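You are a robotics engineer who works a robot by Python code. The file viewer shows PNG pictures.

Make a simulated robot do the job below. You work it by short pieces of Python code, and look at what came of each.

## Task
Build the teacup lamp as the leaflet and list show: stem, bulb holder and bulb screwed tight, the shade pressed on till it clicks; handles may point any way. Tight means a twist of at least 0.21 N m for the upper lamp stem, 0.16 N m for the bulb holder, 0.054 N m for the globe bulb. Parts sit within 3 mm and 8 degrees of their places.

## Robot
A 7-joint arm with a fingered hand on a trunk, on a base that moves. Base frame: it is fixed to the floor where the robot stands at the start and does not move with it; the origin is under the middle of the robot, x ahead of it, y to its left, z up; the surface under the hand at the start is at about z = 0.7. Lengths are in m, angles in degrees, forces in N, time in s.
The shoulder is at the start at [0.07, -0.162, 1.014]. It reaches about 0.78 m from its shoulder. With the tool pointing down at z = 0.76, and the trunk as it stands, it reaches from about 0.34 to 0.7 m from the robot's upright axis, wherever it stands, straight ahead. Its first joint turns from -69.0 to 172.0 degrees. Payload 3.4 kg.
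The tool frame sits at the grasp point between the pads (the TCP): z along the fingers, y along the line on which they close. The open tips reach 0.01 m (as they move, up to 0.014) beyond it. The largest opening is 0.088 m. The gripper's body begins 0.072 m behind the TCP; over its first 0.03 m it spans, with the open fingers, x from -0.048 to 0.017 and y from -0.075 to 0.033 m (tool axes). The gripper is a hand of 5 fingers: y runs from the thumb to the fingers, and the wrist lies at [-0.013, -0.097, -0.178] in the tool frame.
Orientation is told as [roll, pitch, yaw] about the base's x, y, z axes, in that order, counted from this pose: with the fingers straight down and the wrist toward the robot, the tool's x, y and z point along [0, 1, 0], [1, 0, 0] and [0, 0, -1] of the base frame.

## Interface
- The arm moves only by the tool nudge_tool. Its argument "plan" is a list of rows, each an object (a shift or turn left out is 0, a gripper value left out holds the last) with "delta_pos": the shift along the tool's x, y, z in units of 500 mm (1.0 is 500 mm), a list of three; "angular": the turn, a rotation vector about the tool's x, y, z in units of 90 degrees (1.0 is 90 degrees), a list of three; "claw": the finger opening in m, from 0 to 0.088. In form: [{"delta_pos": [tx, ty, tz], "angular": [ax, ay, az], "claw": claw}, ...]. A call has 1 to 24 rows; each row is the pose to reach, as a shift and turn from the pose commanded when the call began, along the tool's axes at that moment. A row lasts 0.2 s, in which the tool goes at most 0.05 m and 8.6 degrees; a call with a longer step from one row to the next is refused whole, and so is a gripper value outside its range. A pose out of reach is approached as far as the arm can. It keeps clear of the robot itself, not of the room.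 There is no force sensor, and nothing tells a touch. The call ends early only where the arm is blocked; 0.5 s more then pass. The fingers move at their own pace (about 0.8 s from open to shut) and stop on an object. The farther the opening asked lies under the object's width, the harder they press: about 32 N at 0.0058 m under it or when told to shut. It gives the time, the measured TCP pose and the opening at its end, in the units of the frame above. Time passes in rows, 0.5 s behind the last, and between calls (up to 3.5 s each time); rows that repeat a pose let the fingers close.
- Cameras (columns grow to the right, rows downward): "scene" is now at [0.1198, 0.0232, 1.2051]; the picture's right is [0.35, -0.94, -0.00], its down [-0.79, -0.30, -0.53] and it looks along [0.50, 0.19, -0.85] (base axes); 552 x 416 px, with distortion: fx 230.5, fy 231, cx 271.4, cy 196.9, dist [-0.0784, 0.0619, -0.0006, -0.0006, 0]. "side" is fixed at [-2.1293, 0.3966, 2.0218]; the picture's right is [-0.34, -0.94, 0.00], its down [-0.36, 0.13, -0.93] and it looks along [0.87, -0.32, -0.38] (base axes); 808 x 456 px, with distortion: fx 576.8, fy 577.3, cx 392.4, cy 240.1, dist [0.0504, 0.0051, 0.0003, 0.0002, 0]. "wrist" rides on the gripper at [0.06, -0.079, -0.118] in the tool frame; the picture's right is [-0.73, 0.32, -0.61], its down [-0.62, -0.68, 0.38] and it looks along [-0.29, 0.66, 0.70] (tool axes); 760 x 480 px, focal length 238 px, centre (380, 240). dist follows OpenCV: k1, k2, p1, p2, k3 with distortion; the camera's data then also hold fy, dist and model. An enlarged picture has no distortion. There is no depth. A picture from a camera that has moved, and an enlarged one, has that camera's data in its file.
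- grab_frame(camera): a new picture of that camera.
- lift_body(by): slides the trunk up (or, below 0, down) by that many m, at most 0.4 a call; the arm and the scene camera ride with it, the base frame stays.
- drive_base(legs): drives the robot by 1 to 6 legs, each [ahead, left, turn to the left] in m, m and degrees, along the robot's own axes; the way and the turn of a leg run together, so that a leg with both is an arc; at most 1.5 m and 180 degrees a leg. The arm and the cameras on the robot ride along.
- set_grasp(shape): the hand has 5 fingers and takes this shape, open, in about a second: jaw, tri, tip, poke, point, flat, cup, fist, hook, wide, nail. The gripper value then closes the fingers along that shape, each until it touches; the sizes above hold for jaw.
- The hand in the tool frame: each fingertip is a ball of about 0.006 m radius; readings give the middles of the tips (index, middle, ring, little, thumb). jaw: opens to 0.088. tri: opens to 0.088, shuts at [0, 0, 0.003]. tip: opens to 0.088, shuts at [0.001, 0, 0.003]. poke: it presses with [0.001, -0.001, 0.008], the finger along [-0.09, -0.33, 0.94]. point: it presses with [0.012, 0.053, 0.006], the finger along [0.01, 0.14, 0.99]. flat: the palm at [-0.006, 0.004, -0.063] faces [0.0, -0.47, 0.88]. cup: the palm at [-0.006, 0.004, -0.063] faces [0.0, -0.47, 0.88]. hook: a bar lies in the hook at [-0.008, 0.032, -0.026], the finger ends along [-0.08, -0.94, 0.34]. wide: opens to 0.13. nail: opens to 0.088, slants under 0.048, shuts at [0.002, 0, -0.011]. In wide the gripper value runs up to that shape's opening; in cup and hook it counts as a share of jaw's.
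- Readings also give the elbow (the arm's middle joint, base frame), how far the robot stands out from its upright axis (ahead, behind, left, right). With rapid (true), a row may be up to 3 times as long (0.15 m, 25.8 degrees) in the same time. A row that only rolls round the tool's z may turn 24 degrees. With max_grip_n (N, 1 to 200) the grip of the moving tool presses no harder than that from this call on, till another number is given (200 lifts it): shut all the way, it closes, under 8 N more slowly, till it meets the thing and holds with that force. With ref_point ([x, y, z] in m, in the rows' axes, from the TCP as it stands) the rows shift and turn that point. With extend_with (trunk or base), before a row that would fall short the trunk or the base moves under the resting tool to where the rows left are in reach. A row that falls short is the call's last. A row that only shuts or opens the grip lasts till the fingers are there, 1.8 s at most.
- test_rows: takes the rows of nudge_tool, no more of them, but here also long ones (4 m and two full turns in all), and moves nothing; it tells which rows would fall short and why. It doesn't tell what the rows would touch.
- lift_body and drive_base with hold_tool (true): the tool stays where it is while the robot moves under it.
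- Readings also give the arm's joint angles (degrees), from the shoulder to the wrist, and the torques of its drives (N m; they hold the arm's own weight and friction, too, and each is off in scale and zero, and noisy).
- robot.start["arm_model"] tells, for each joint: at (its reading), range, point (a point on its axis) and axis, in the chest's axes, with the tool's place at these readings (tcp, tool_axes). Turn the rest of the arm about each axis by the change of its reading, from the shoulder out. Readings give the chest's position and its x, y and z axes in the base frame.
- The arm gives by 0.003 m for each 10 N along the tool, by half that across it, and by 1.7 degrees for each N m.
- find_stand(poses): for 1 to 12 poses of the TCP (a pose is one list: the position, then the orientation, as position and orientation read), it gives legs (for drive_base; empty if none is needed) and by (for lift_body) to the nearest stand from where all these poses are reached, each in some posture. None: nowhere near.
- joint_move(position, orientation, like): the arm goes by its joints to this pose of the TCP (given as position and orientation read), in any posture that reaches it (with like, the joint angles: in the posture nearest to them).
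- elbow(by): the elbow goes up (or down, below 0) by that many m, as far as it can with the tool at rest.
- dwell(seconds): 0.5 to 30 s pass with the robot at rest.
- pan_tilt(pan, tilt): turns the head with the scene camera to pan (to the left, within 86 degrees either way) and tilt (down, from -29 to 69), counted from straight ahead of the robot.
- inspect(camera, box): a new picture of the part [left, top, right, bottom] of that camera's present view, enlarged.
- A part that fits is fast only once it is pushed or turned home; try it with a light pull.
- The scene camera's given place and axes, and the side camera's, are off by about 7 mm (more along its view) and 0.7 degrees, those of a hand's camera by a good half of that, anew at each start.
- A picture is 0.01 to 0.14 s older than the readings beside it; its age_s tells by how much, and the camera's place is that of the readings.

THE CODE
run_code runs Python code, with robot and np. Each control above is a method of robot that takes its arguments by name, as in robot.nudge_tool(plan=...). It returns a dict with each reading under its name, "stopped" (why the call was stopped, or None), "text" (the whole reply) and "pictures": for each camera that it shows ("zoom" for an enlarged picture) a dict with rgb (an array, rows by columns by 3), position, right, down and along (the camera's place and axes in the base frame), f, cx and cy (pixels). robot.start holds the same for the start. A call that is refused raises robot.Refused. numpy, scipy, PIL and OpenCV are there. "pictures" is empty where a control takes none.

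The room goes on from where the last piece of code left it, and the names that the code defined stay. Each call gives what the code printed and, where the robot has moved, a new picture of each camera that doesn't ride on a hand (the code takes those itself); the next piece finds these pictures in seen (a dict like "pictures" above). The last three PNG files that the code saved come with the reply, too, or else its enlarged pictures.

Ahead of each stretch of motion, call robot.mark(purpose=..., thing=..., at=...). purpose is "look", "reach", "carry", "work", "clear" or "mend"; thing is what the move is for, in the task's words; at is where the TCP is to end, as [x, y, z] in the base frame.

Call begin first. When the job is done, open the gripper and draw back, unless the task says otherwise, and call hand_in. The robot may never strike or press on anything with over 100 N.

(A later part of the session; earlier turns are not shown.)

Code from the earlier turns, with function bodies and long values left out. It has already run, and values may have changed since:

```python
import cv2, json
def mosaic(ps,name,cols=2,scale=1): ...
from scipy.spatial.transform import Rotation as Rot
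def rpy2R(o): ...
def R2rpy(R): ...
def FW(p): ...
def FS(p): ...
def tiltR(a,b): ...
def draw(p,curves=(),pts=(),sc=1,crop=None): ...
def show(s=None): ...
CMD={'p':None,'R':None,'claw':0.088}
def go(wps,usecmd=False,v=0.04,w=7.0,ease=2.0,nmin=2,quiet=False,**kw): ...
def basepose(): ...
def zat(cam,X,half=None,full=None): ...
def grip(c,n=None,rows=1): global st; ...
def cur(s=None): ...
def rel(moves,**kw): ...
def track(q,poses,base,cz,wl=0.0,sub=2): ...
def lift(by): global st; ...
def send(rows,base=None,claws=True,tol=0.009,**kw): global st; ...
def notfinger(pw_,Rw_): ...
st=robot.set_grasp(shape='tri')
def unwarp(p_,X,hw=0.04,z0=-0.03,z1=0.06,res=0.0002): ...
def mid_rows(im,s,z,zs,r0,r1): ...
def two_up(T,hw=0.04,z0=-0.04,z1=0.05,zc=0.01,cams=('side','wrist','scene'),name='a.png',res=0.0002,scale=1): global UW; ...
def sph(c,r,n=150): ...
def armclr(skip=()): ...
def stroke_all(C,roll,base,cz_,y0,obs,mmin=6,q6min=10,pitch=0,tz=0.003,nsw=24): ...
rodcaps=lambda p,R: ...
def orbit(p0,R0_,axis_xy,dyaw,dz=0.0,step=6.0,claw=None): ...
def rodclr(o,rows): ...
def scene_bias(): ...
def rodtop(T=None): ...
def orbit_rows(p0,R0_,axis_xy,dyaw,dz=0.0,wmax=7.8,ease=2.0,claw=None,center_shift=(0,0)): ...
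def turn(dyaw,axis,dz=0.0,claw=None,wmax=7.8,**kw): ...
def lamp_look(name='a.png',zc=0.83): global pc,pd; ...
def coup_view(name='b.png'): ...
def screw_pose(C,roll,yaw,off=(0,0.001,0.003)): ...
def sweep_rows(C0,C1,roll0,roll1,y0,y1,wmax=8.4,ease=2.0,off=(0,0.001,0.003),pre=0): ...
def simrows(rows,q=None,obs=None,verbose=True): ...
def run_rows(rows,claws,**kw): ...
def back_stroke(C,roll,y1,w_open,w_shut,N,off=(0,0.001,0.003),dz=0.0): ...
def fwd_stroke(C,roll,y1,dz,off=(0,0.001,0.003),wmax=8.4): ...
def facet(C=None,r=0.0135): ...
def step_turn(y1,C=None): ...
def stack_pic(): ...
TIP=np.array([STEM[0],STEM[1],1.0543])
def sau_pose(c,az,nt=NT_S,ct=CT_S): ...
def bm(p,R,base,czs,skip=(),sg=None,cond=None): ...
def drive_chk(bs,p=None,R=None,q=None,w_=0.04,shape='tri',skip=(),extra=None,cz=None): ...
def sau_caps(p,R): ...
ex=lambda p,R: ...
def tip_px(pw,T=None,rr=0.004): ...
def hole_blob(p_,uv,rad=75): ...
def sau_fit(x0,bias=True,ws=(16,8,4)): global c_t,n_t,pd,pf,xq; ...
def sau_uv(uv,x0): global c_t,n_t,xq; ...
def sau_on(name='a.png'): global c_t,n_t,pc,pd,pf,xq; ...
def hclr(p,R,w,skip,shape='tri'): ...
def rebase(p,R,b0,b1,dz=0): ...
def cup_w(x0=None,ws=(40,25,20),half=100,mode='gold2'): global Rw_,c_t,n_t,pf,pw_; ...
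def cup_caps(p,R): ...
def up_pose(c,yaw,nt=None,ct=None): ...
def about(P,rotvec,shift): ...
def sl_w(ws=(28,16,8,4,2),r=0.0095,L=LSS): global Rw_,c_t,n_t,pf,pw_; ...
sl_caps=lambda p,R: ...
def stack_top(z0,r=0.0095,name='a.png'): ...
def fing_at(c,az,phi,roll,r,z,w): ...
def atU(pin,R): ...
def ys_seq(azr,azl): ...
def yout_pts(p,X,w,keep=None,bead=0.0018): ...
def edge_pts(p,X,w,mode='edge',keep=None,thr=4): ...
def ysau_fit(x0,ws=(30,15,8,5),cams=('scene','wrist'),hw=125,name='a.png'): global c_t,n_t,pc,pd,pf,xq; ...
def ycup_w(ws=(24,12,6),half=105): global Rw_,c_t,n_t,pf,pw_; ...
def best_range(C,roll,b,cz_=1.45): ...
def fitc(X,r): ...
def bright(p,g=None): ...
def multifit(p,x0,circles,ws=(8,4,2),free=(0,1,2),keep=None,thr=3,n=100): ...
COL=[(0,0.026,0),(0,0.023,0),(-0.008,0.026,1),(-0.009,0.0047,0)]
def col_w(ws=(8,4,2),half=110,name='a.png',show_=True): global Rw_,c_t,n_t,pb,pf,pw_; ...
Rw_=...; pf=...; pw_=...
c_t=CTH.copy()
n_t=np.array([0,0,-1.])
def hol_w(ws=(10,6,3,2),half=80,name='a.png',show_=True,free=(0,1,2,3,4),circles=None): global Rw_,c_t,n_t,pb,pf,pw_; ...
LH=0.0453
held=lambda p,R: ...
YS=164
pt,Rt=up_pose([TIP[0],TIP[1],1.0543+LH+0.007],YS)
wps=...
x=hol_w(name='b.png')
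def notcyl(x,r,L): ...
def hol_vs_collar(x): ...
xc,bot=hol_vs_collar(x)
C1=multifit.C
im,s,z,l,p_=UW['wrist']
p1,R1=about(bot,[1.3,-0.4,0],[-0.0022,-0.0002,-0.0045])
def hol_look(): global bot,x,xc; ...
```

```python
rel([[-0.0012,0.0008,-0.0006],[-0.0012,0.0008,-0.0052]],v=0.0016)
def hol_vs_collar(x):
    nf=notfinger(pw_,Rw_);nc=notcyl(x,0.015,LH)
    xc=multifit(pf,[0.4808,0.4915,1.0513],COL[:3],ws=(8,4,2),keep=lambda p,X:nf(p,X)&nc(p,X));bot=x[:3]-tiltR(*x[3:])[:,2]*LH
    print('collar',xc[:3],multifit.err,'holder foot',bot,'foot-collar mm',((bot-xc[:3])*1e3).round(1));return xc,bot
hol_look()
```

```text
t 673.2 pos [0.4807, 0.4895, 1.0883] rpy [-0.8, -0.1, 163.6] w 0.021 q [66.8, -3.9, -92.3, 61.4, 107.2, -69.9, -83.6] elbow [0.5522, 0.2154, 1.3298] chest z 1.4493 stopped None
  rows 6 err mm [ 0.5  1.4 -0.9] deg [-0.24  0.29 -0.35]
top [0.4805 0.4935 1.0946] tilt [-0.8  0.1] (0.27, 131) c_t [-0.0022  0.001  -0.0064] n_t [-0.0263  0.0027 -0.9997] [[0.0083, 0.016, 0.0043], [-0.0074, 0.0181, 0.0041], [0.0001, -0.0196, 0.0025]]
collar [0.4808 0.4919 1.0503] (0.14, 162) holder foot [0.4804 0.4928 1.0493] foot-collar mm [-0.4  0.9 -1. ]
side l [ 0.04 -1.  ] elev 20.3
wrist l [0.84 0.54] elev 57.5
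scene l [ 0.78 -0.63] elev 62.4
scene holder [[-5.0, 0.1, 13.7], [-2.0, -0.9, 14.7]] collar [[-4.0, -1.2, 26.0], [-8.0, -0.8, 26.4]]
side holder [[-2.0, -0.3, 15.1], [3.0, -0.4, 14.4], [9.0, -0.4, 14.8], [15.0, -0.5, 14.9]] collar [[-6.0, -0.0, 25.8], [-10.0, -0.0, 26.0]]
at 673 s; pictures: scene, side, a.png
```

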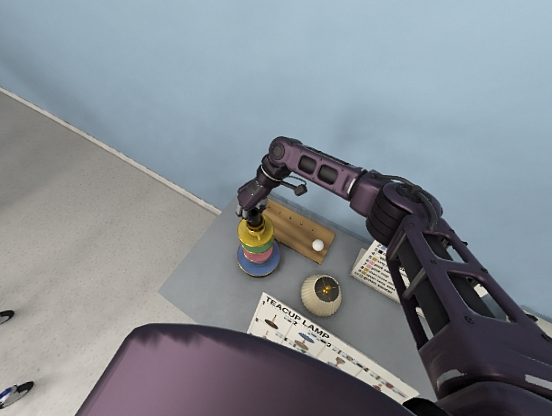

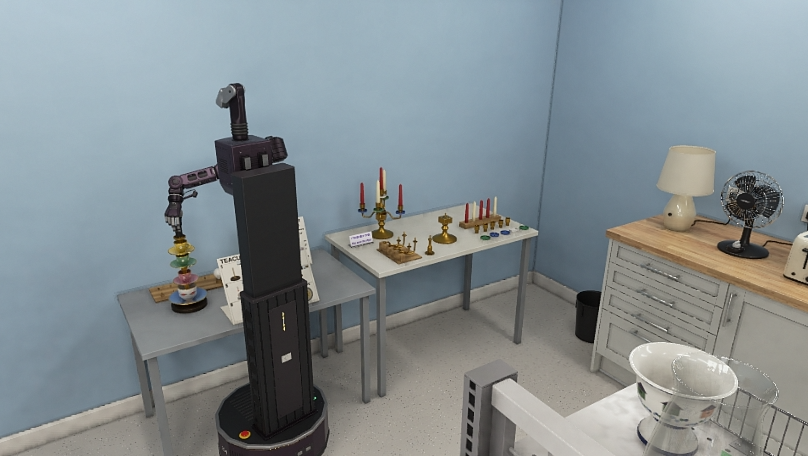

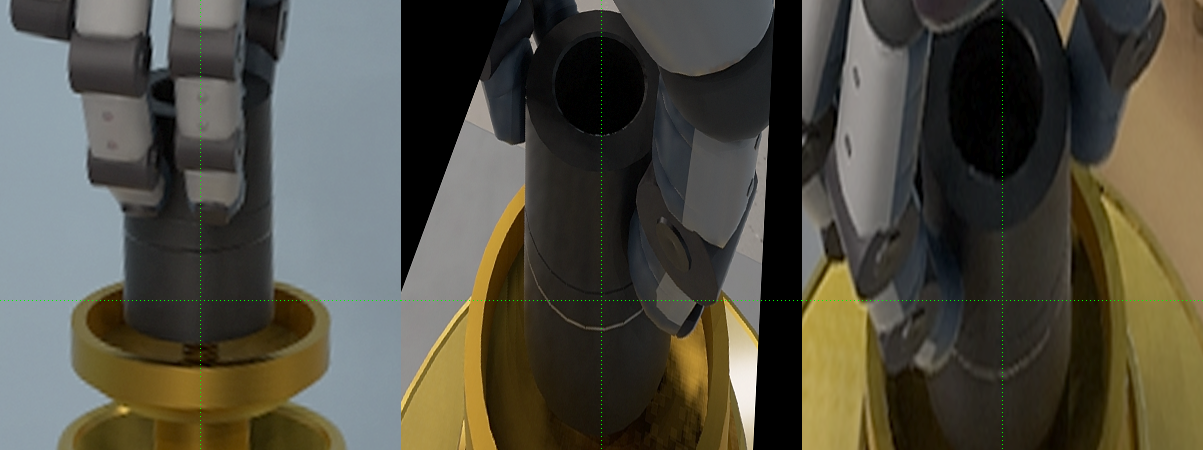

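```python
def to_plan(rows,b=None):
    p0,R0_=b or (CMD['p'],CMD['R'])
    return [{'delta_pos':[float(v) for v in R0_.T@(r[0]-p0)/0.5],'angular':[float(v) for v in Rot.from_matrix(R0_.T@r[1]).as_rotvec()/(np.pi/2)]} for r in rows]
ax=(CMD['p']+CMD['R']@(c_t-n_t*0.02));print('axis in cmd',ax)
for dy in (-110,-130,-150):
    rows=orbit_rows(CMD['p'],CMD['R'],ax[:2],dy,-0.002,wmax=8.3)
    t_=robot.test_rows(plan=to_plan(rows));print(dy,len(rows),t_['text'][:300])
    o=track(st['joint angles'],[(x_[0],x_[1]) for x_ in rows],*basepose());print('  mine',o[-1][0].round(),round(o[-1][3]),max(x_[5] for x_ in o),o[-1][1])
def foot_h():
    """height of the holder's ring line and top, from the side camera"""
    T=np.array(TIP);p_=FS(zat('side',T+[0,0,0.012],half=22));im,s,z,l=unwarp(p_,T,0.04,-0.03,0.06,0.0001);g=cv2.GaussianBlur(im.astype('f4').mean(2),(0,0),1.2)
    el=np.tan(np.radians(20.3));ss=np.arange(-0.013,0.0131,0.0002);zs=np.arange(-0.004,0.02,0.0001)
    from scipy.ndimage import map_coordinates as mc
    prof=np.array([np.median(mc(g,[(z[0]-(zz-np.sqrt(0.015**2-ss**2)*el))/0.0001,(ss-s[0])/0.0001],order=1)) for zz in zs])
    d=prof[6:-6]-(prof[:-12]+prof[12:])/2;i=d.argmin();return round(float(zs[6+i]*1e3),1),round(float(d[i]),1)
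print(foot_h())
```

```text
axis in cmd [0.4799 0.491  1.0756]
-110 16 every row is in reach
fingertips at the last pose, as now bent (base frame): [[0.481, 0.511, 1.082], [0.494, 0.503, 1.082], [0.491, 0.476, 1.134], [0.497, 0.47, 1.14], [0.466, 0.476, 1.083]]
  mine [ 56.   3. -93. 101.  21. -79.  70.] 2 5.283448783646321e-05 [0.5434 0.1719 1.2741]
-130 18 every row is in reach
fingertips at the last pose, as now bent (base frame): [[0.488, 0.509, 1.082], [0.497, 0.497, 1.082], [0.485, 0.473, 1.134], [0.489, 0.465, 1.14], [0.461, 0.482, 1.083]]
  mine [  75.   -8. -114.   97.   35.  -81.  109.] 0 5.8702271753985005e-05 [0.5527 0.2372 1.3616]
-150 21 every row is in reach
fingertips at the last pose, as now bent (base frame): [[0.493, 0.505, 1.082], [0.498, 0.491, 1.082], [0.479, 0.473, 1.134], [0.479, 0.464, 1.14], [0.459, 0.489, 1.083]]
  mine [  85.  -19. -124.   90.   54.  -81.  132.] 0 5.366252188883215e-05 [0.5224 0.2861 1.4078]
(-2.5, -4.4)
at 673 s; pictures: scene, side, 2622_zoom.png
```

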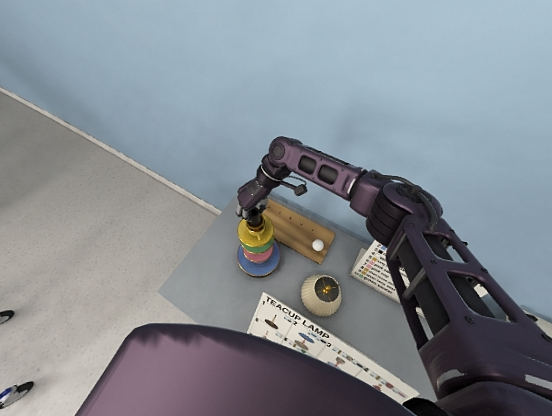

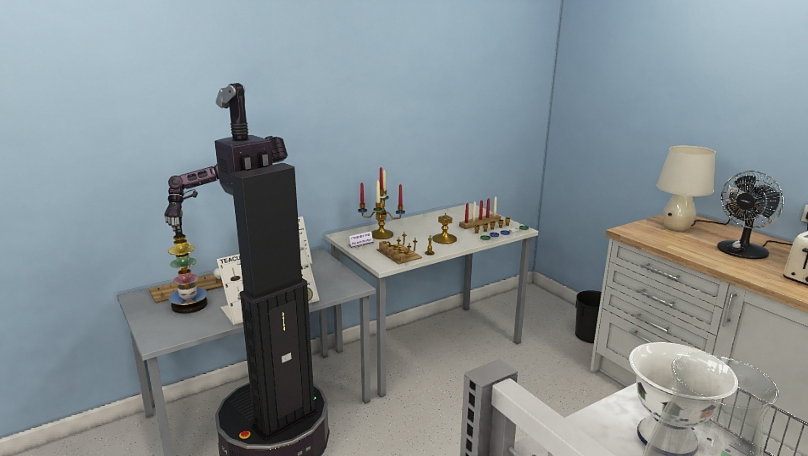

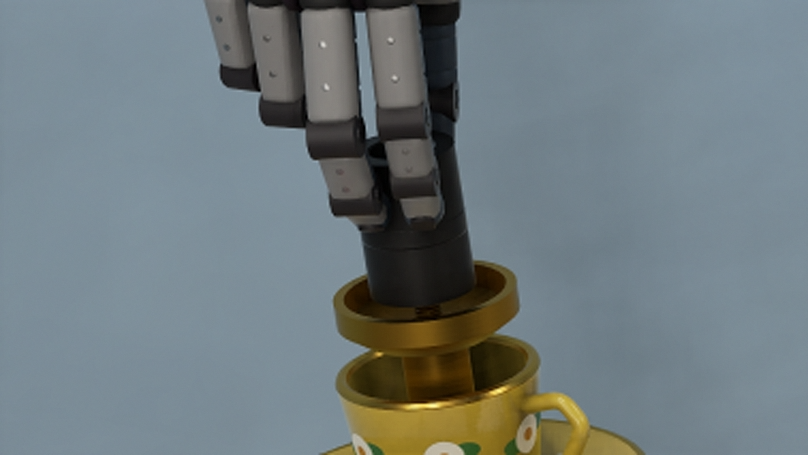

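```python
from scipy.ndimage import map_coordinates as mc
def ring_h(lo=0.003,hi=0.02,n=2):
    T=np.array(TIP);out=[]
    for _ in range(n):
        p_=FS(zat('side',T+[0,0,0.012],half=22));im,s,z,l=unwarp(p_,T,0.04,-0.03,0.06,0.0001);g=cv2.GaussianBlur(im.astype('f4').mean(2),(0,0),1.2)
        el=np.tan(np.radians(20.3));ss=np.arange(-0.012,0.0121,0.0002);zs=np.arange(lo,hi,0.0001)
        prof=np.array([np.median(mc(g,[(z[0]-(zz-np.sqrt(0.015**2-ss**2)*el))/0.0001,(ss-s[0])/0.0001],order=1)) for zz in zs])
        d=prof[6:-6]-(prof[:-12]+prof[12:])/2;i=np.abs(d).argmax();out.append((round(float(zs[6+i]*1e3),1),round(float(d[i]),1)))
    return out
print('ring before',ring_h())
robot.mark(purpose='work',thing='bulb holder',at=[0.4825,0.4909,1.085])
rows=orbit_rows(CMD['p'],CMD['R'],ax[:2],-106,-0.003,wmax=8.0,center_shift=(0.002,0.0002))
rows=[(r[0]-[0,0,0.0015*min(1,(i+1)/3)*(1-(i+1)/len(rows))],r[1],None) for i,r in enumerate(rows)]
send(rows,(CMD['p'],CMD['R']),claws=False);show();print('err',(cur()[0]-CMD['p'])*1e3)
print('ring after',ring_h())
x=hol_w(show_=False);two_up(np.array(TIP),z0=-0.03,z1=0.06,zc=0.012,cams=('side','wrist'))
```

```text
ring before [(15.5, -3.2), (15.5, -3.3)]
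t 676.9 pos [0.4792, 0.4931, 1.0844] rpy [-1.1, 0.4, 58.0] w 0.0207 q [54.4, 4.1, -91.5, 100.5, 21.2, -76.2, 64.1] elbow [0.5431, 0.1671, 1.2719] chest z 1.4496 stopped None
err [ 0.1777  1.7458 -1.7868]
ring after [(11.0, -3.4), (11.0, -3.5)]
top [0.4831 0.4932 1.0902] tilt [-1.4 -0.6] (0.28, 130) c_t [-0.002   0.0012 -0.0058] n_t [ 0.0033  0.0105 -0.9999] [[0.0083, 0.016, 0.0043], [-0.0074, 0.0181, 0.0041], [0.0001, -0.0196, 0.0025]]
side l [ 0.04 -1.  ] elev 20.3
wrist l [ 0.27 -0.96] elev 56.2
at 677 s; pictures: scene, side, a.png
```

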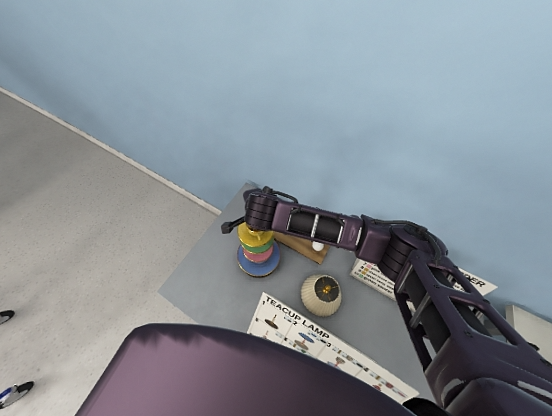

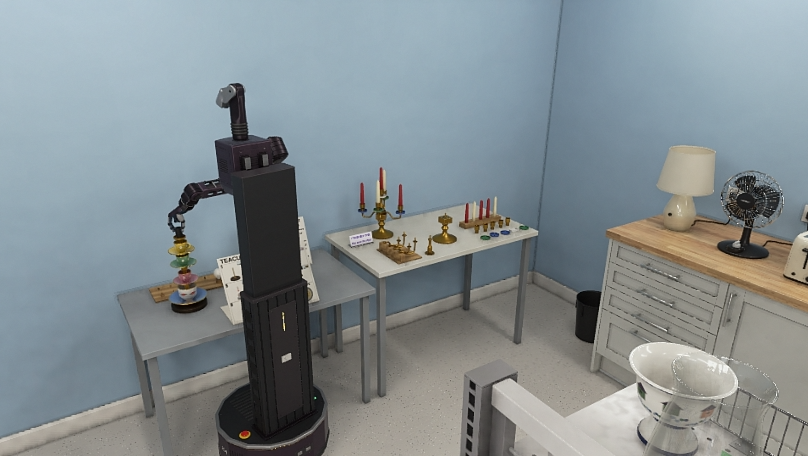

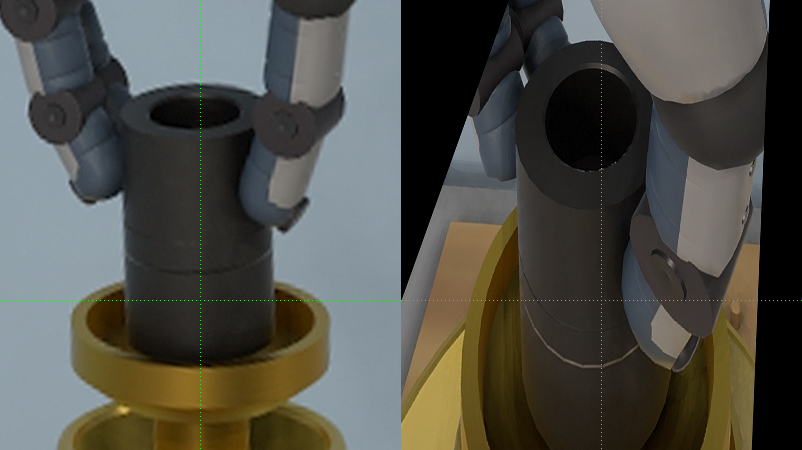

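```python
p1,R1=about(x[:3]-[0,0,0.035],[1.0,0.4,0],[0,-0.0006,-0.004])
go([(p1,R1)],usecmd=True,v=0.003)
print('ring',ring_h())
x=hol_w(show_=False);two_up(np.array(TIP),z0=-0.03,z1=0.06,zc=0.012,cams=('side','wrist'))
```

```text
t 677.9 pos [0.4794, 0.4904, 1.0824] rpy [-0.1, -0.5, 57.6] w 0.0207 q [53.6, 5.1, -91.4, 100.9, 20.1, -75.0, 64.8] elbow [0.5436, 0.1591, 1.2661] chest z 1.4507 stopped None
  rows 4 err mm [ 0.6  0.4 -0. ] deg [ 0.08  0.03 -0.34]
ring [(10.5, -4.1), (10.6, -4.3)]
top [0.4835 0.4905 1.0908] tilt [ 0.5 -0.4] (0.38, 129) c_t [-0.0016  0.0005 -0.009 ] n_t [-0.002  -0.0016 -1.    ] [[0.0076, 0.016, 0.0036], [-0.0074, 0.0181, 0.0041], [0.0018, -0.019, 0.0033]]
side l [ 0.04 -1.  ] elev 20.3
wrist l [ 0.31 -0.95] elev 55.8
at 678 s; pictures: scene, side, a.png
```

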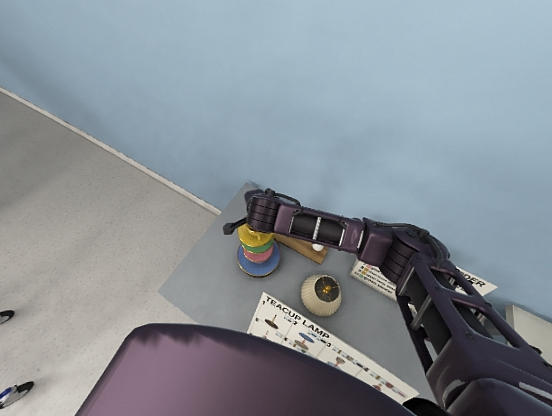

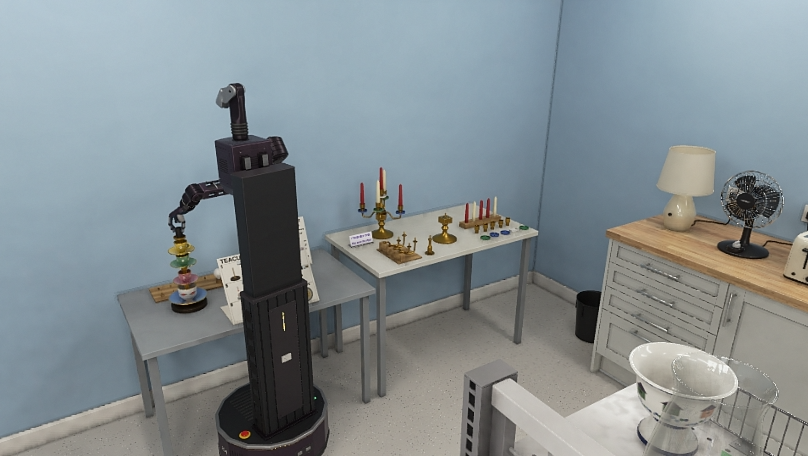

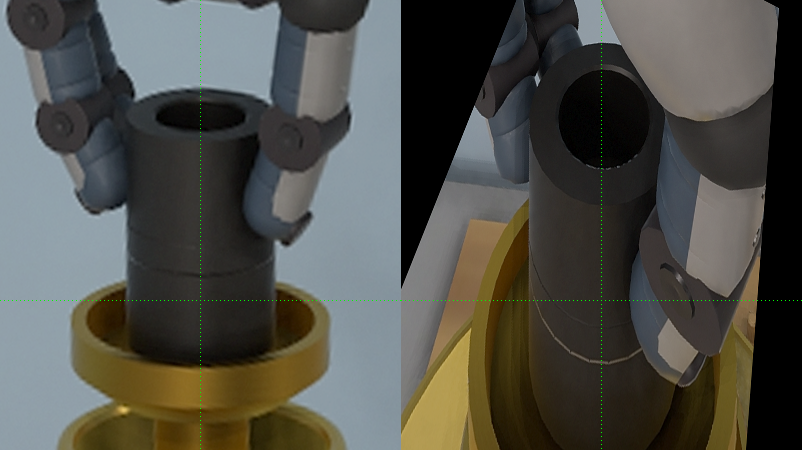

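```python
print('axis in cmd',CMD['p']+CMD['R']@c_t)
OFFH=np.array([-0.0005,0.001,0.003])
def Cxy(y): return np.array([np.interp(y,[20,58,164,184],[0.4833,0.4828,0.4803,0.4801]),np.interp(y,[58,164],[0.4903,0.4908])])
def spose(y,z,off=None,roll=0):
    R_=rpy2R([roll,0,y]);return (np.r_[Cxy(y),z]-R_@(OFFH if off is None else off),R_)
def prof(y0,y1,wmax=8.4,ease=1.8):
    n=int(np.ceil(abs(y1-y0)/wmax+ease));Tm=n-ease
    return [np.clip((t-np.linspace(0,ease,21))/Tm,0,1).mean() for t in range(1,n+1)]
def checked(rows,claws,**kw):
    b=(CMD['p'],CMD['R'])
    t_=robot.test_rows(plan=to_plan(rows[-24:]))['text']
    if not t_.startswith('every row'): raise Exception(t_)
    send([(r[0],r[1],c) for r,c in zip(rows,claws)],b,claws=True,**kw);p,R=cur()
    print('t',st['time'],'yaw %.0f'%R2rpy(R)[2],'err',((p-CMD['p'])*1e3).round(1),np.degrees(Rot.from_matrix(R@CMD['R'].T).as_rotvec()).round(2),'q',np.round(st['joint angles']).astype(int),'ez',st['elbow'][2],'cz',st['chest position'][2],'w',st['grip_width'])
SY={'y':R2rpy(CMD['R'])[2]}
def wind_back(y1,z,w_open,w_shut,N,off=None,roll=0):
    y0=SY['y'];p0,R0_=CMD['p'].copy(),CMD['R'].copy();pa,Ra=spose(y0,z,off,roll);dp=p0-pa;dr=Rot.from_matrix(R0_@Ra.T).as_rotvec();rows=[(p0,R0_)]
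    for s in prof(y0,y1):
        p,R=spose(y0+(y1-y0)*s,z,off,roll);k=max(0,1-3*s);rows.append((p+dp*k,Rot.from_rotvec(dr*k).as_matrix()@R))
    checked(rows,[w_open]*len(rows),max_grip_n=N);SY['y']=y1;grip(w_shut,N)
def stroke(y1,z0,z1,push=0.0,off=None,roll=0,wmax=8.4):
    y0=SY['y'];rows=[spose(y0+(y1-y0)*s,z0+(z1-z0)*s-push*min(1,s*6),off,roll) for s in prof(y0,y1,wmax)]
    checked(rows,[CMD['claw']]*len(rows));SY['y']=y1
ZG=1.0790
wind_back(172,ZG,0.040,0.024,10)
print('ring',ring_h());two_up(np.array(TIP),z0=-0.03,z1=0.06,zc=0.012,cams=('side','wrist'))
```

```text
axis in cmd [0.4816 0.4898 1.0912]
t 682.7 yaw 172 err [-0.4  2.2 -0.7] [-0.   -0.02  0.04] q [ 67  -9 -94  52 109 -76 -94] ez 1.3304 cz 1.4491 w 0.0396
grip w 0.0246 tips [[0.0068, 0.0158, 0.0029], [-0.0082, 0.0152, 0.0027], [-0.0209, -0.0063, -0.052], [-0.0292, -0.0065, -0.0559], [0.0, -0.0191, 0.0019]] stopped None
ring [(18.7, 16.8), (18.6, 18.8)]
side l [ 0.04 -1.  ] elev 20.3
wrist l [0.74 0.68] elev 57.1
at 684 s; pictures: scene, side, a.png
```

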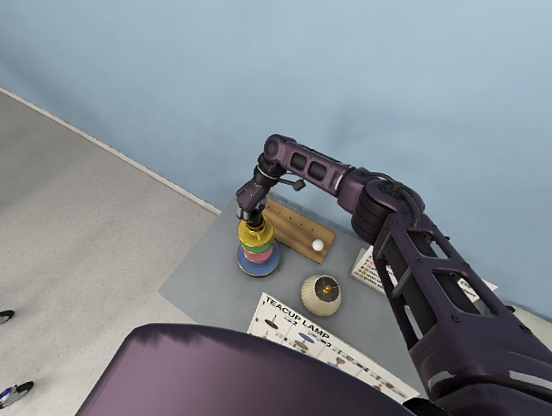

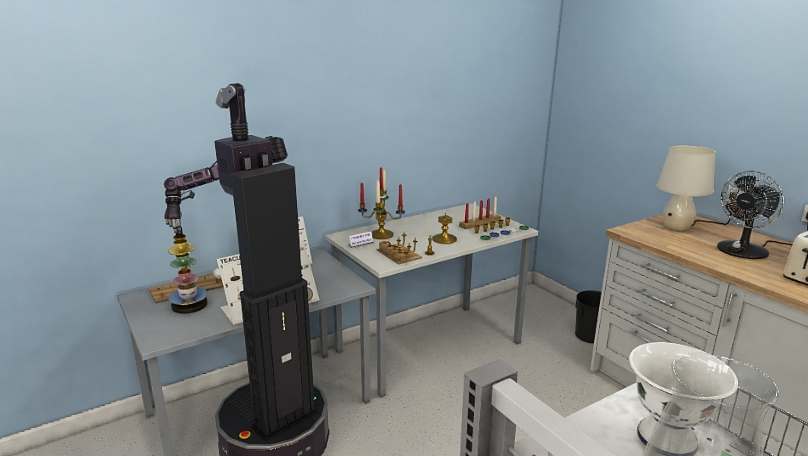

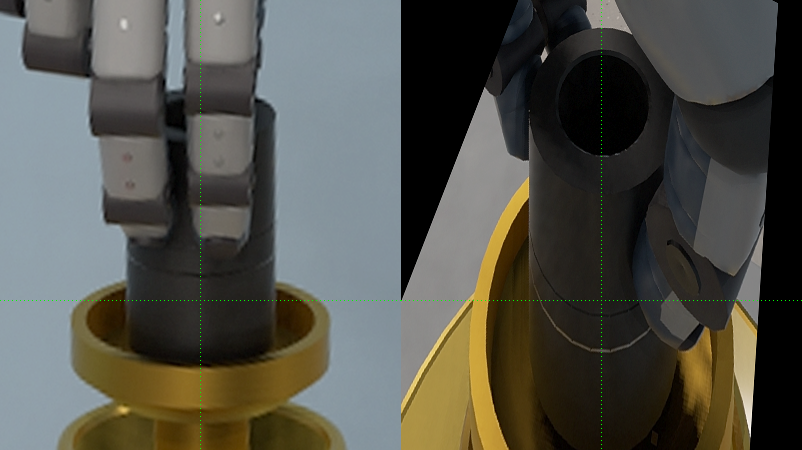

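```python
stroke(40,ZG,ZG-0.0005,push=0.001)
print('ring',ring_h(hi=0.014));x=hol_w(show_=False,ws=(16,10,6,3,2));two_up(np.array(TIP),z0=-0.03,z1=0.06,zc=0.012,cams=('side','wrist'))
```

```text
t 688.4 yaw 40 err [ 0.9  1.2 -0.1] [ 0.11 -0.04 -0.1 ] q [  67   -2 -107   98   27  -81   97] ez 1.321 cz 1.4488 w 0.0236
ring [(10.2, -6.2), (10.2, -5.8)]
top [0.4828 0.4903 1.0898] tilt [0.2 0.1] (0.3, 134) c_t [-0.0006  0.     -0.0096] n_t [-0.002   0.0003 -1.    ] [[0.0076, 0.0162, 0.0041], [-0.0069, 0.0179, 0.0024], [0.0002, -0.0207, 0.0038]]
side l [ 0.04 -1.  ] elev 20.3
wrist l [ 0.01 -1.  ] elev 56.1
at 688 s; pictures: scene, side, a.png
```

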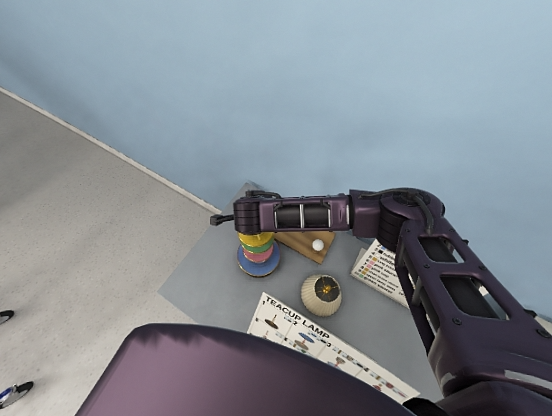

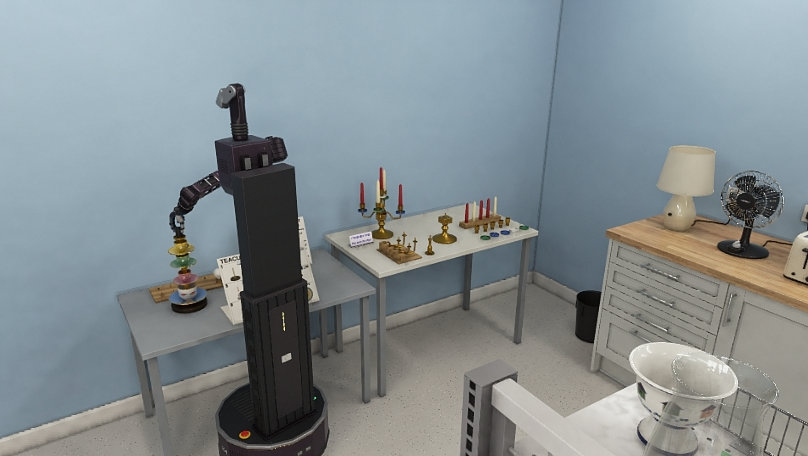

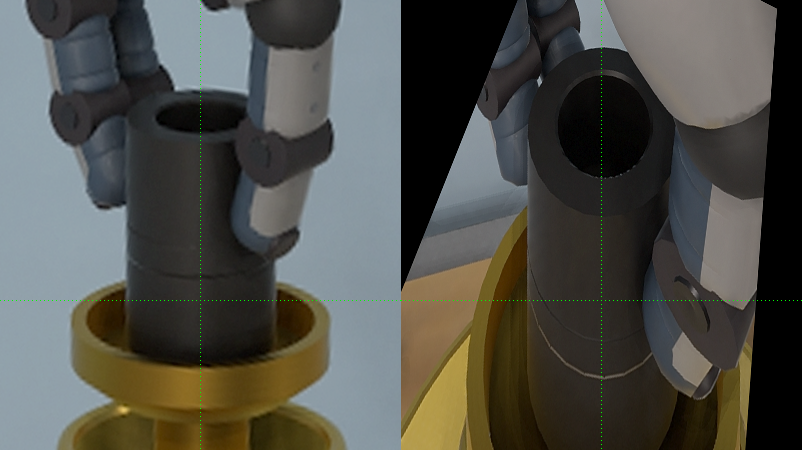

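```python
HL=[(0,10.55),(132,10.2)]
def cycle(y0=174,y1=20,N=10,w_shut=0.024,pitch=0.00125):
    zg=1.0790+(HL[-1][1]-10.55)*1e-3
    wind_back(y0,zg,0.040,w_shut,N);stroke(y1,zg,zg-pitch*(y0-y1)/360,push=0.0005)
    h=ring_h(lo=0.002,hi=0.012,n=3);HL.append((HL[-1][0]+y0-y1,float(np.median([a for a,_ in h]))));print('ring',h,HL[-1],np.array(st['fingertips'])[[0,1,4]].tolist())
cycle();cycle()
two_up(np.array(TIP),z0=-0.03,z1=0.06,zc=0.012,cams=('side','wrist'))
```

```text
t 693.4 yaw 174 err [ 0.4  1.3 -0.2] [-0.06  0.3  -0.13] q [ 68 -10 -96  50 113 -76 -97] ez 1.3367 cz 1.4494 w 0.0395
grip w 0.0244 tips [[0.0069, 0.0172, 0.0024], [-0.0071, 0.0172, 0.003], [-0.0214, -0.0056, -0.049], [-0.0297, -0.0071, -0.0534], [-0.0001, -0.018, 0.0022]] stopped None
t 699.4 yaw 20 err [ 1.2  1.1 -0.4] [ 0.19 -0.07 -0.08] q [  81  -15 -122   92   45  -81  128] ez 1.3888 cz 1.4512 w 0.0253
ring [(10.0, -6.1), (9.9, -6.4), (10.0, -6.2)] (286, 10.0) [[0.0085, 0.0157, 0.004], [-0.0064, 0.0178, 0.0031], [0.0004, -0.0211, 0.0013]]
t 705.0 yaw 174 err [-0.7  4.  -0.5] [-0.01  0.04 -0.  ] q [ 69 -10 -99  50 115 -75 -98] ez 1.3373 cz 1.4506 w 0.0399
grip w 0.0252 tips [[0.0068, 0.0165, 0.0034], [-0.0069, 0.0176, 0.0024], [-0.0209, -0.0054, -0.0511], [-0.0307, -0.0064, -0.0553], [-0.0008, -0.019, 0.0021]] stopped None
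t 711.9 yaw 20 err [ 0.1  1.8 -0.5] [-0.01  0.    0.28] q [  81  -15 -122   92   45  -81  127] ez 1.388 cz 1.4511 w 0.025
ring [(9.4, -6.2), (9.5, -6.4), (9.4, -6.4)] (440, 9.4) [[0.0077, 0.0155, 0.003], [-0.0069, 0.0174, 0.0025], [-0.0008, -0.019, 0.0021]]
side l [ 0.04 -1.  ] elev 20.3
wrist l [-0.35 -0.94] elev 55.8
at 712 s; pictures: scene, side, a.png
```

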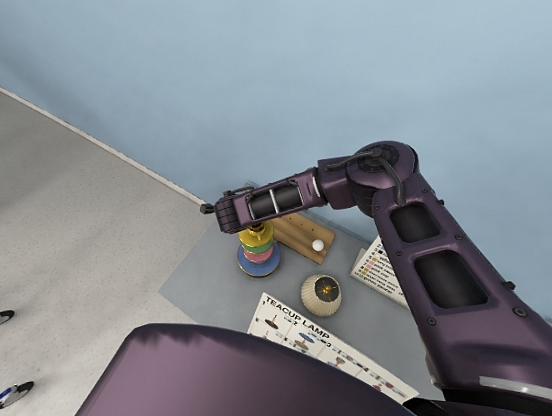

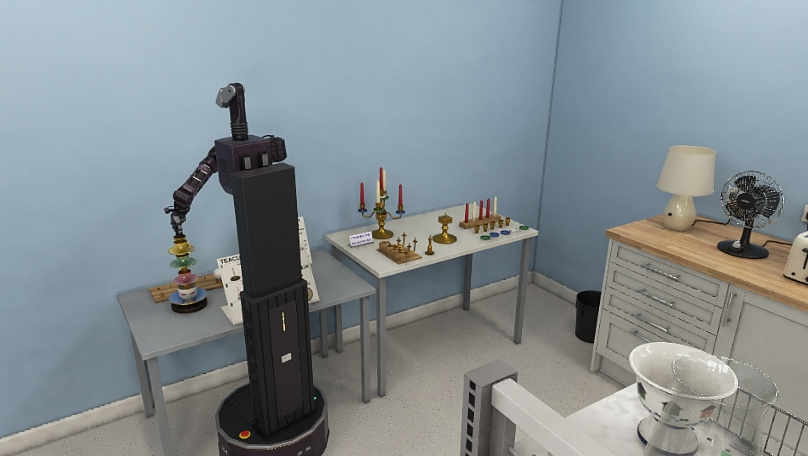

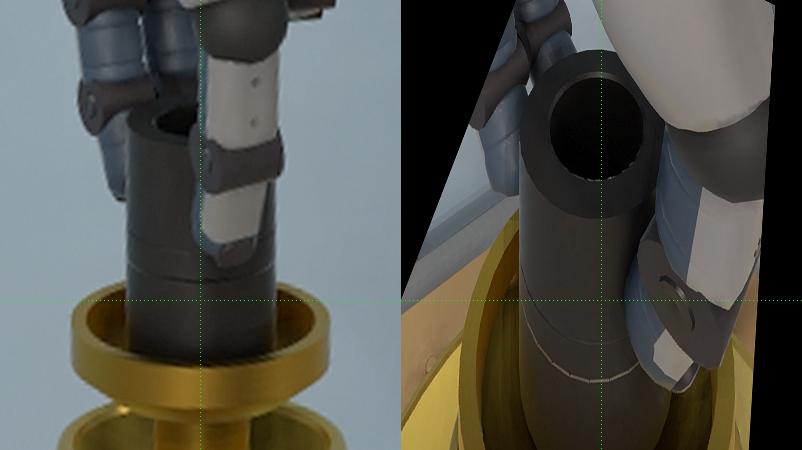

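```python
def Cxy(y): return np.array([np.interp(y,[20,58,164,184],[0.4828,0.4826,0.4803,0.4801]),np.interp(y,[58,164],[0.4903,0.4902])])
for _ in range(3):
    cycle(176,20)
    if HL[-2][1]-HL[-1][1]<0.15: print('little progress');break
two_up(np.array(TIP),z0=-0.03,z1=0.06,zc=0.012,cams=('side','wrist'))
```

```text
t 717.3 yaw 176 err [-0.8  0.9 -0.4] [-0.07  0.45 -0.09] q [  68  -11  -97   49  114  -77 -100] ez 1.3374 cz 1.4505 w 0.0395
grip w 0.0228 tips [[0.0065, 0.0149, 0.0032], [-0.0081, 0.0171, 0.0032], [-0.0217, -0.0062, -0.0521], [-0.03, -0.0071, -0.057], [0.0008, -0.0199, 0.0031]] stopped None
t 723.6 yaw 20 err [-0.3  2.  -0.1] [ 0.15 -0.1  -0.32] q [  81  -15 -123   92   45  -81  128] ez 1.3915 cz 1.4519 w 0.026
ring [(8.8, -4.8), (8.8, -5.1), (8.9, -4.7)] (596, 8.8) [[0.0069, 0.0156, 0.0034], [-0.0083, 0.018, 0.0034], [-0.0001, -0.019, 0.0019]]
t 729.3 yaw 176 err [-0.   0.9 -0.7] [-0.31  0.15 -0.04] q [  69  -11  -98   49  115  -77 -100] ez 1.3395 cz 1.45 w 0.0406
grip w 0.0243 tips [[0.0068, 0.0155, 0.003], [-0.0076, 0.0157, 0.0026], [-0.0213, -0.0053, -0.0507], [-0.0298, -0.0078, -0.0568], [-0.0004, -0.019, 0.0013]] stopped None
t 735.6 yaw 20 err [ 0.1  0.6 -0.8] [ 0.06  0.   -0.44] q [  81  -15 -122   93   46  -81  128] ez 1.3884 cz 1.4487 w 0.0227
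ring [(8.5, -5.8), (8.5, -6.0), (8.5, -5.6)] (752, 8.5) [[0.0081, 0.0171, 0.0042], [-0.0071, 0.0182, 0.0035], [0.0004, -0.0185, 0.0037]]
t 741.4 yaw 176 err [-0.1  0.1 -0.3] [-0.19  0.12 -0.14] q [ 68 -11 -98  49 114 -77 -99] ez 1.3341 cz 1.4509 w 0.0389
grip w 0.0252 tips [[0.0073, 0.0157, 0.0036], [-0.0075, 0.0164, 0.0031], [-0.0213, -0.0061, -0.051], [-0.0295, -0.0073, -0.0569], [0.0013, -0.0178, 0.0011]] stopped None
t 747.4 yaw 20 err [ 0.3  0.5 -1.4] [ 0.32 -0.04 -0.13] q [  81  -15 -123   93   45  -81  128] ez 1.3878 cz 1.4502 w 0.0237
ring [(8.0, -6.4), (8.1, -6.3), (8.0, -6.6)] (908, 8.0) [[0.0066, 0.0181, 0.0032], [-0.0075, 0.019, 0.0032], [-0.0002, -0.019, 0.003]]
side l [ 0.04 -1.  ] elev 20.3
wrist l [-0.33 -0.95] elev 55.4
at 747 s; pictures: scene, side, a.png
```

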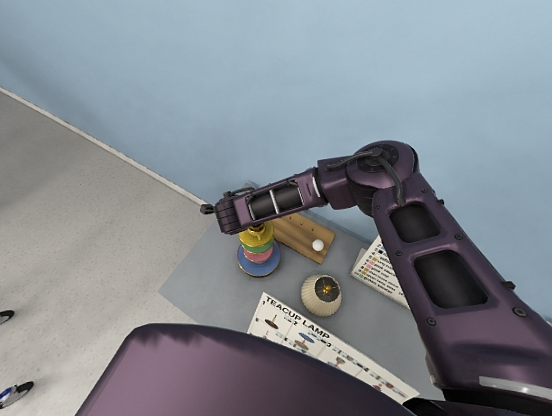

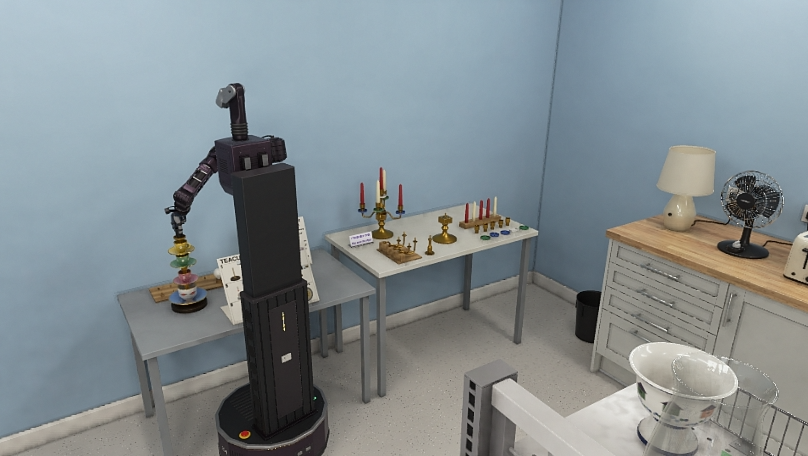

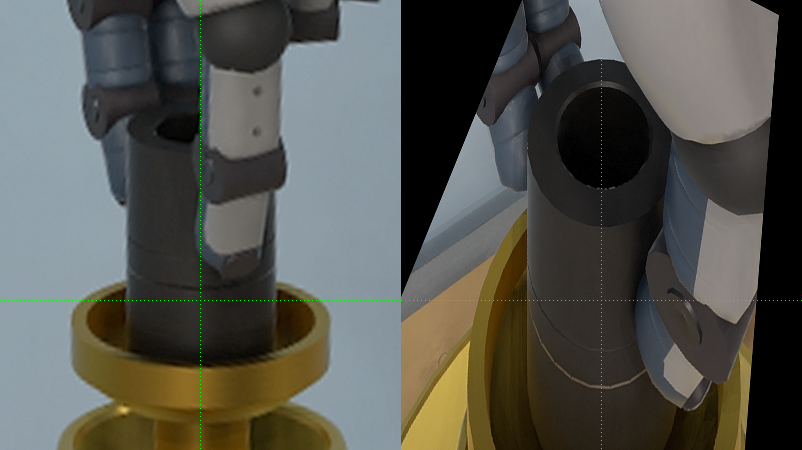

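```python
for _ in range(4):
    cycle(176,20,pitch=0.001)
    if HL[-2][1]-HL[-1][1]<0.15: print('little progress');break
two_up(np.array(TIP),z0=-0.03,z1=0.06,zc=0.012,cams=('side','wrist'))
```

```text
t 753.1 yaw 176 err [ 0.9 -0.6 -0.1] [-0.03  0.27  0.12] q [  68  -11  -97   49  114  -77 -100] ez 1.3359 cz 1.4503 w 0.0402
grip w 0.0245 tips [[0.0073, 0.0168, 0.0038], [-0.0081, 0.0172, 0.0029], [-0.0204, -0.0058, -0.0507], [-0.0304, -0.0068, -0.0565], [-0.0004, -0.019, 0.0026]] stopped None
t 759.2 yaw 20 err [-0.   1.2 -0.1] [-0.02 -0.05 -0.38] q [  81  -15 -122   93   46  -81  128] ez 1.3887 cz 1.448 w 0.0239
ring [(7.5, -5.5), (7.4, -5.4), (7.5, -5.3)] (1064, 7.5) [[0.0079, 0.0183, 0.0031], [-0.0067, 0.018, 0.0031], [-0.0002, -0.0191, 0.003]]
t 764.8 yaw 176 err [-1.4 -0.2 -1.1] [-0.31  0.22  0.11] q [  68  -11  -97   49  113  -77 -100] ez 1.3362 cz 1.4513 w 0.0404
grip w 0.024 tips [[0.0065, 0.0163, 0.0032], [-0.0074, 0.0174, 0.0028], [-0.0214, -0.0054, -0.0468], [-0.0316, -0.0072, -0.0525], [-0.0005, -0.0194, 0.003]] stopped None
t 770.7 yaw 20 err [-0.6  0.4 -0.5] [0.13 0.03 0.22] q [  81  -15 -123   93   45  -81  128] ez 1.3888 cz 1.4492 w 0.0221
ring [(7.1, -5.0), (7.1, -5.4), (7.1, -5.2)] (1220, 7.1) [[0.0083, 0.0173, 0.0042], [-0.0078, 0.0189, 0.0044], [-0.0002, -0.0196, 0.0024]]
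t 776.2 yaw 176 err [-0.3  0.5 -0.1] [0.07 0.36 0.1 ] q [  68  -11  -97   49  113  -78 -100] ez 1.3348 cz 1.4504 w 0.0396
grip w 0.024 tips [[0.0072, 0.0154, 0.0027], [-0.0074, 0.0171, 0.0022], [-0.0208, -0.006, -0.0489], [-0.0302, -0.0069, -0.054], [0.0011, -0.0201, 0.0026]] stopped None
t 782.4 yaw 20 err [ 0.2  0.4 -1.1] [ 0.16 -0.06 -0.28] q [  81  -15 -123   92   45  -81  128] ez 1.3865 cz 1.4509 w 0.0244
ring [(6.6, -5.5), (6.6, -5.7), (6.6, -6.0)] (1376, 6.6) [[0.0073, 0.0174, 0.0035], [-0.0078, 0.017, 0.0029], [-0.0005, -0.0191, 0.0021]]
t 788.3 yaw 176 err [-0.7  0.4 -0.6] [ 0.02 -0.07  0.02] q [  68  -11  -97   49  113  -77 -100] ez 1.3341 cz 1.4514 w 0.0398
grip w 0.0253 tips [[0.0068, 0.0163, 0.0032], [-0.007, 0.0172, 0.002], [-0.0203, -0.0059, -0.0502], [-0.0308, -0.0061, -0.0549], [0.0001, -0.0177, 0.0021]] stopped None
t 794.2 yaw 20 err [-0.7  0.2 -1.1] [ 0.04 -0.02 -0.04] q [  80  -15 -123   92   45  -81  128] ez 1.3871 cz 1.4511 w 0.0248
ring [(6.2, -4.1), (6.2, -4.2), (6.1, -4.3)] (1532, 6.2) [[0.0083, 0.0167, 0.0027], [-0.008, 0.018, 0.0033], [0.0011, -0.0189, 0.0023]]
side l [ 0.04 -1.  ] elev 20.3
wrist l [-0.33 -0.94] elev 55.0
at 794 s; pictures: scene, side, a.png
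```

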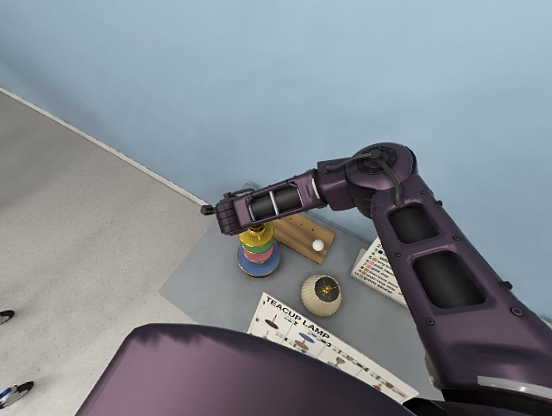

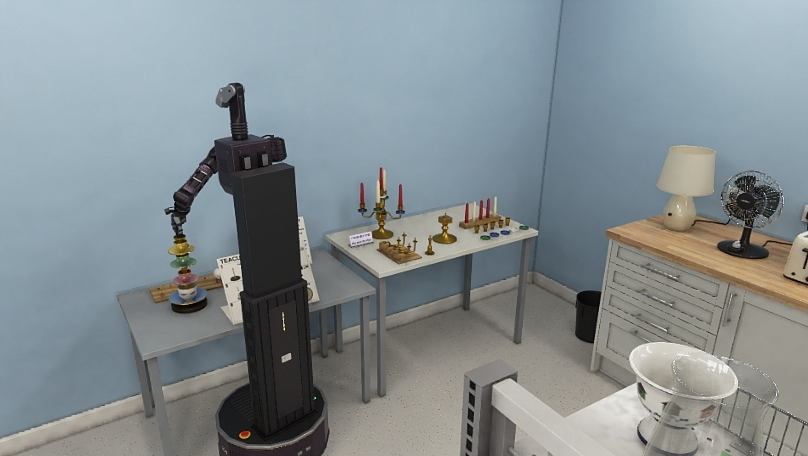

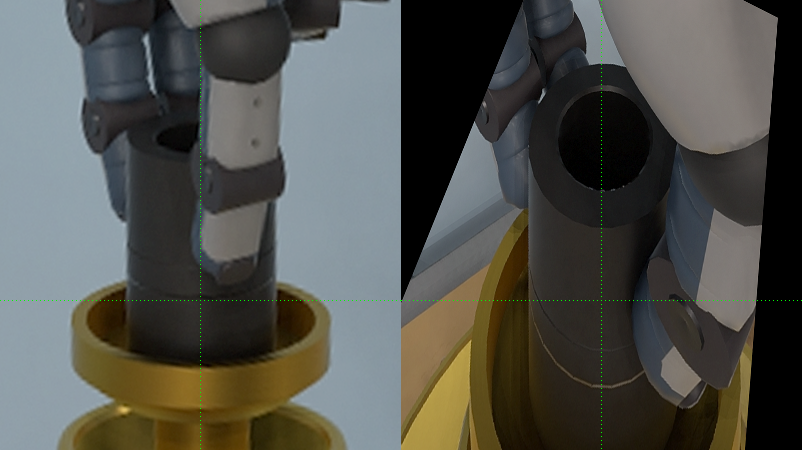

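```python
for _ in range(2):
    cycle(176,20,pitch=0.001);T_=np.array(st['fingertips'])
    if HL[-2][1]-HL[-1][1]<0.28 or abs((T_[0,0]+T_[1,0])/2-T_[4,0])>0.003: print('seat?');break
two_up(np.array(TIP),z0=-0.03,z1=0.06,zc=0.012,cams=('side','wrist'))
```

```text
t 799.9 yaw 176 err [-0.2  0.2  0.6] [-0.05  0.22 -0.27] q [  68  -11  -97   49  113  -77 -100] ez 1.3344 cz 1.4492 w 0.0401
grip w 0.0252 tips [[0.0075, 0.0166, 0.0028], [-0.0076, 0.0172, 0.0034], [-0.0215, -0.0063, -0.0513], [-0.0295, -0.0056, -0.0548], [0.0004, -0.0185, 0.0018]] stopped None
t 806.0 yaw 20 err [ 0.2  1.4 -1.2] [ 0.03 -0.16 -0.43] q [  81  -15 -123   92   45  -81  128] ez 1.3863 cz 1.4505 w 0.0249
ring [(5.8, -5.0), (5.8, -4.6), (5.8, -4.8)] (1688, 5.8) [[0.0075, 0.0166, 0.0028], [-0.0071, 0.0169, 0.0025], [0.0006, -0.0189, 0.0022]]
t 811.5 yaw 176 err [-1.9  0.5 -0.5] [ 0.03  0.52 -0.16] q [  68  -11  -97   49  113  -77 -100] ez 1.331 cz 1.4508 w 0.0403
grip w 0.0242 tips [[0.0075, 0.0162, 0.0029], [-0.0086, 0.0165, 0.0028], [-0.0192, -0.0064, -0.0501], [-0.031, -0.0073, -0.0544], [0.0, -0.0189, 0.0019]] stopped None
t 817.6 yaw 20 err [ 0.9  0.8 -0.8] [ 0.1  -0.06 -0.12] q [  81  -15 -123   92   45  -80  128] ez 1.3885 cz 1.4498 w 0.025
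ring [(5.4, -4.6), (5.5, -4.7), (5.4, -5.0)] (1844, 5.4) [[0.0071, 0.0164, 0.0025], [-0.0072, 0.0175, 0.0029], [0.0008, -0.0202, 0.0018]]
side l [ 0.04 -1.  ] elev 20.3
wrist l [-0.34 -0.94] elev 55.3
at 818 s; pictures: scene, side, a.png
```

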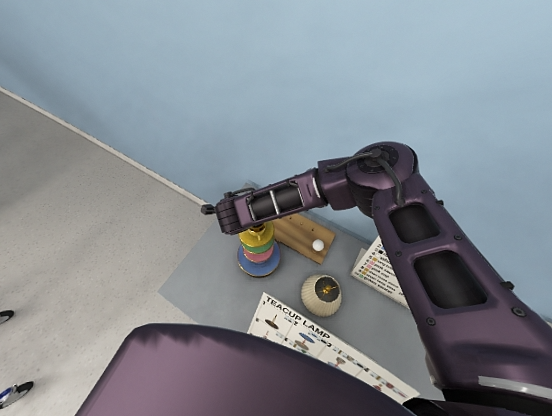

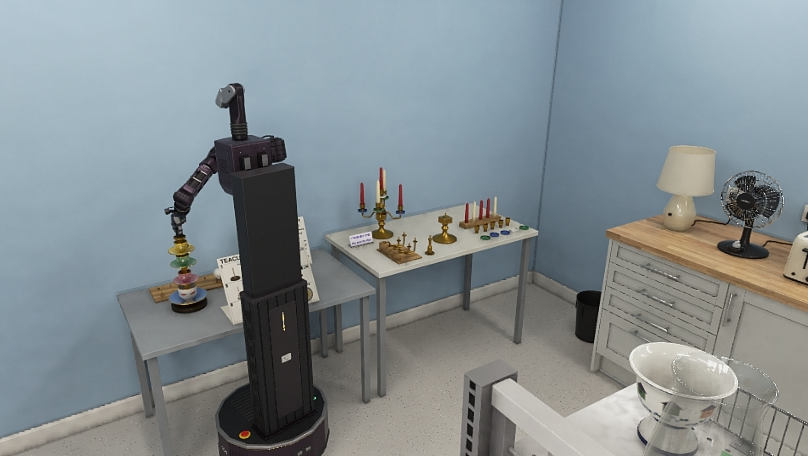

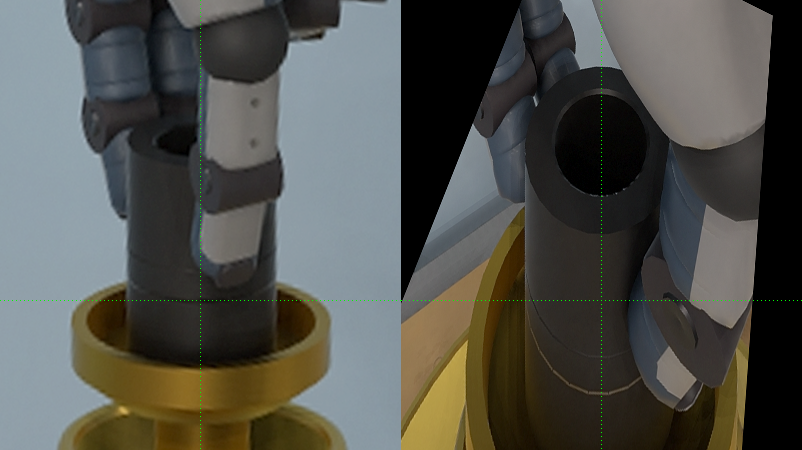

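```python
def lamp_side(zc=0.90,half=60): return FS(zat('side',np.array([TIP[0],TIP[1],zc]),half=half))
REF0=lamp_side(0.89,90)
for _ in range(2):
    cycle(176,20,pitch=0.001);T_=np.array(st['fingertips'])
    if HL[-2][1]-HL[-1][1]<0.28 or abs((T_[0,0]+T_[1,0])/2-T_[4,0])>0.003: print('seat?');break
two_up(np.array(TIP),z0=-0.03,z1=0.06,zc=0.012,cams=('side','wrist'))
mosaic([REF0['rgb'][:,250:560],lamp_side(0.89,90)['rgb'][:,250:560]],'b.png',scale=1.5)
```

```text
t 823.3 yaw 176 err [-0.2  0.5 -0.6] [-0.14 -0.07  0.12] q [  68  -11  -97   49  113  -77 -100] ez 1.3337 cz 1.4505 w 0.04
grip w 0.0263 tips [[0.0068, 0.0159, 0.0029], [-0.0079, 0.0175, 0.0021], [-0.0208, -0.0061, -0.0494], [-0.03, -0.0074, -0.0548], [0.001, -0.0182, 0.0023]] stopped None
t 829.2 yaw 20 err [ 0.7  0.9 -1.1] [ 0.25 -0.    0.07] q [  80  -15 -123   92   45  -80  128] ez 1.3866 cz 1.4509 w 0.0232
ring [(5.5, -4.9), (5.4, -4.8), (5.5, -5.0)] (2000, 5.5) [[0.0069, 0.0174, 0.0033], [-0.0083, 0.0178, 0.0036], [-0.0005, -0.0198, 0.0032]]
seat?
side l [ 0.04 -1.  ] elev 20.3
wrist l [-0.34 -0.94] elev 55.2
at 829 s; pictures: scene, side, a.png, b.png
```

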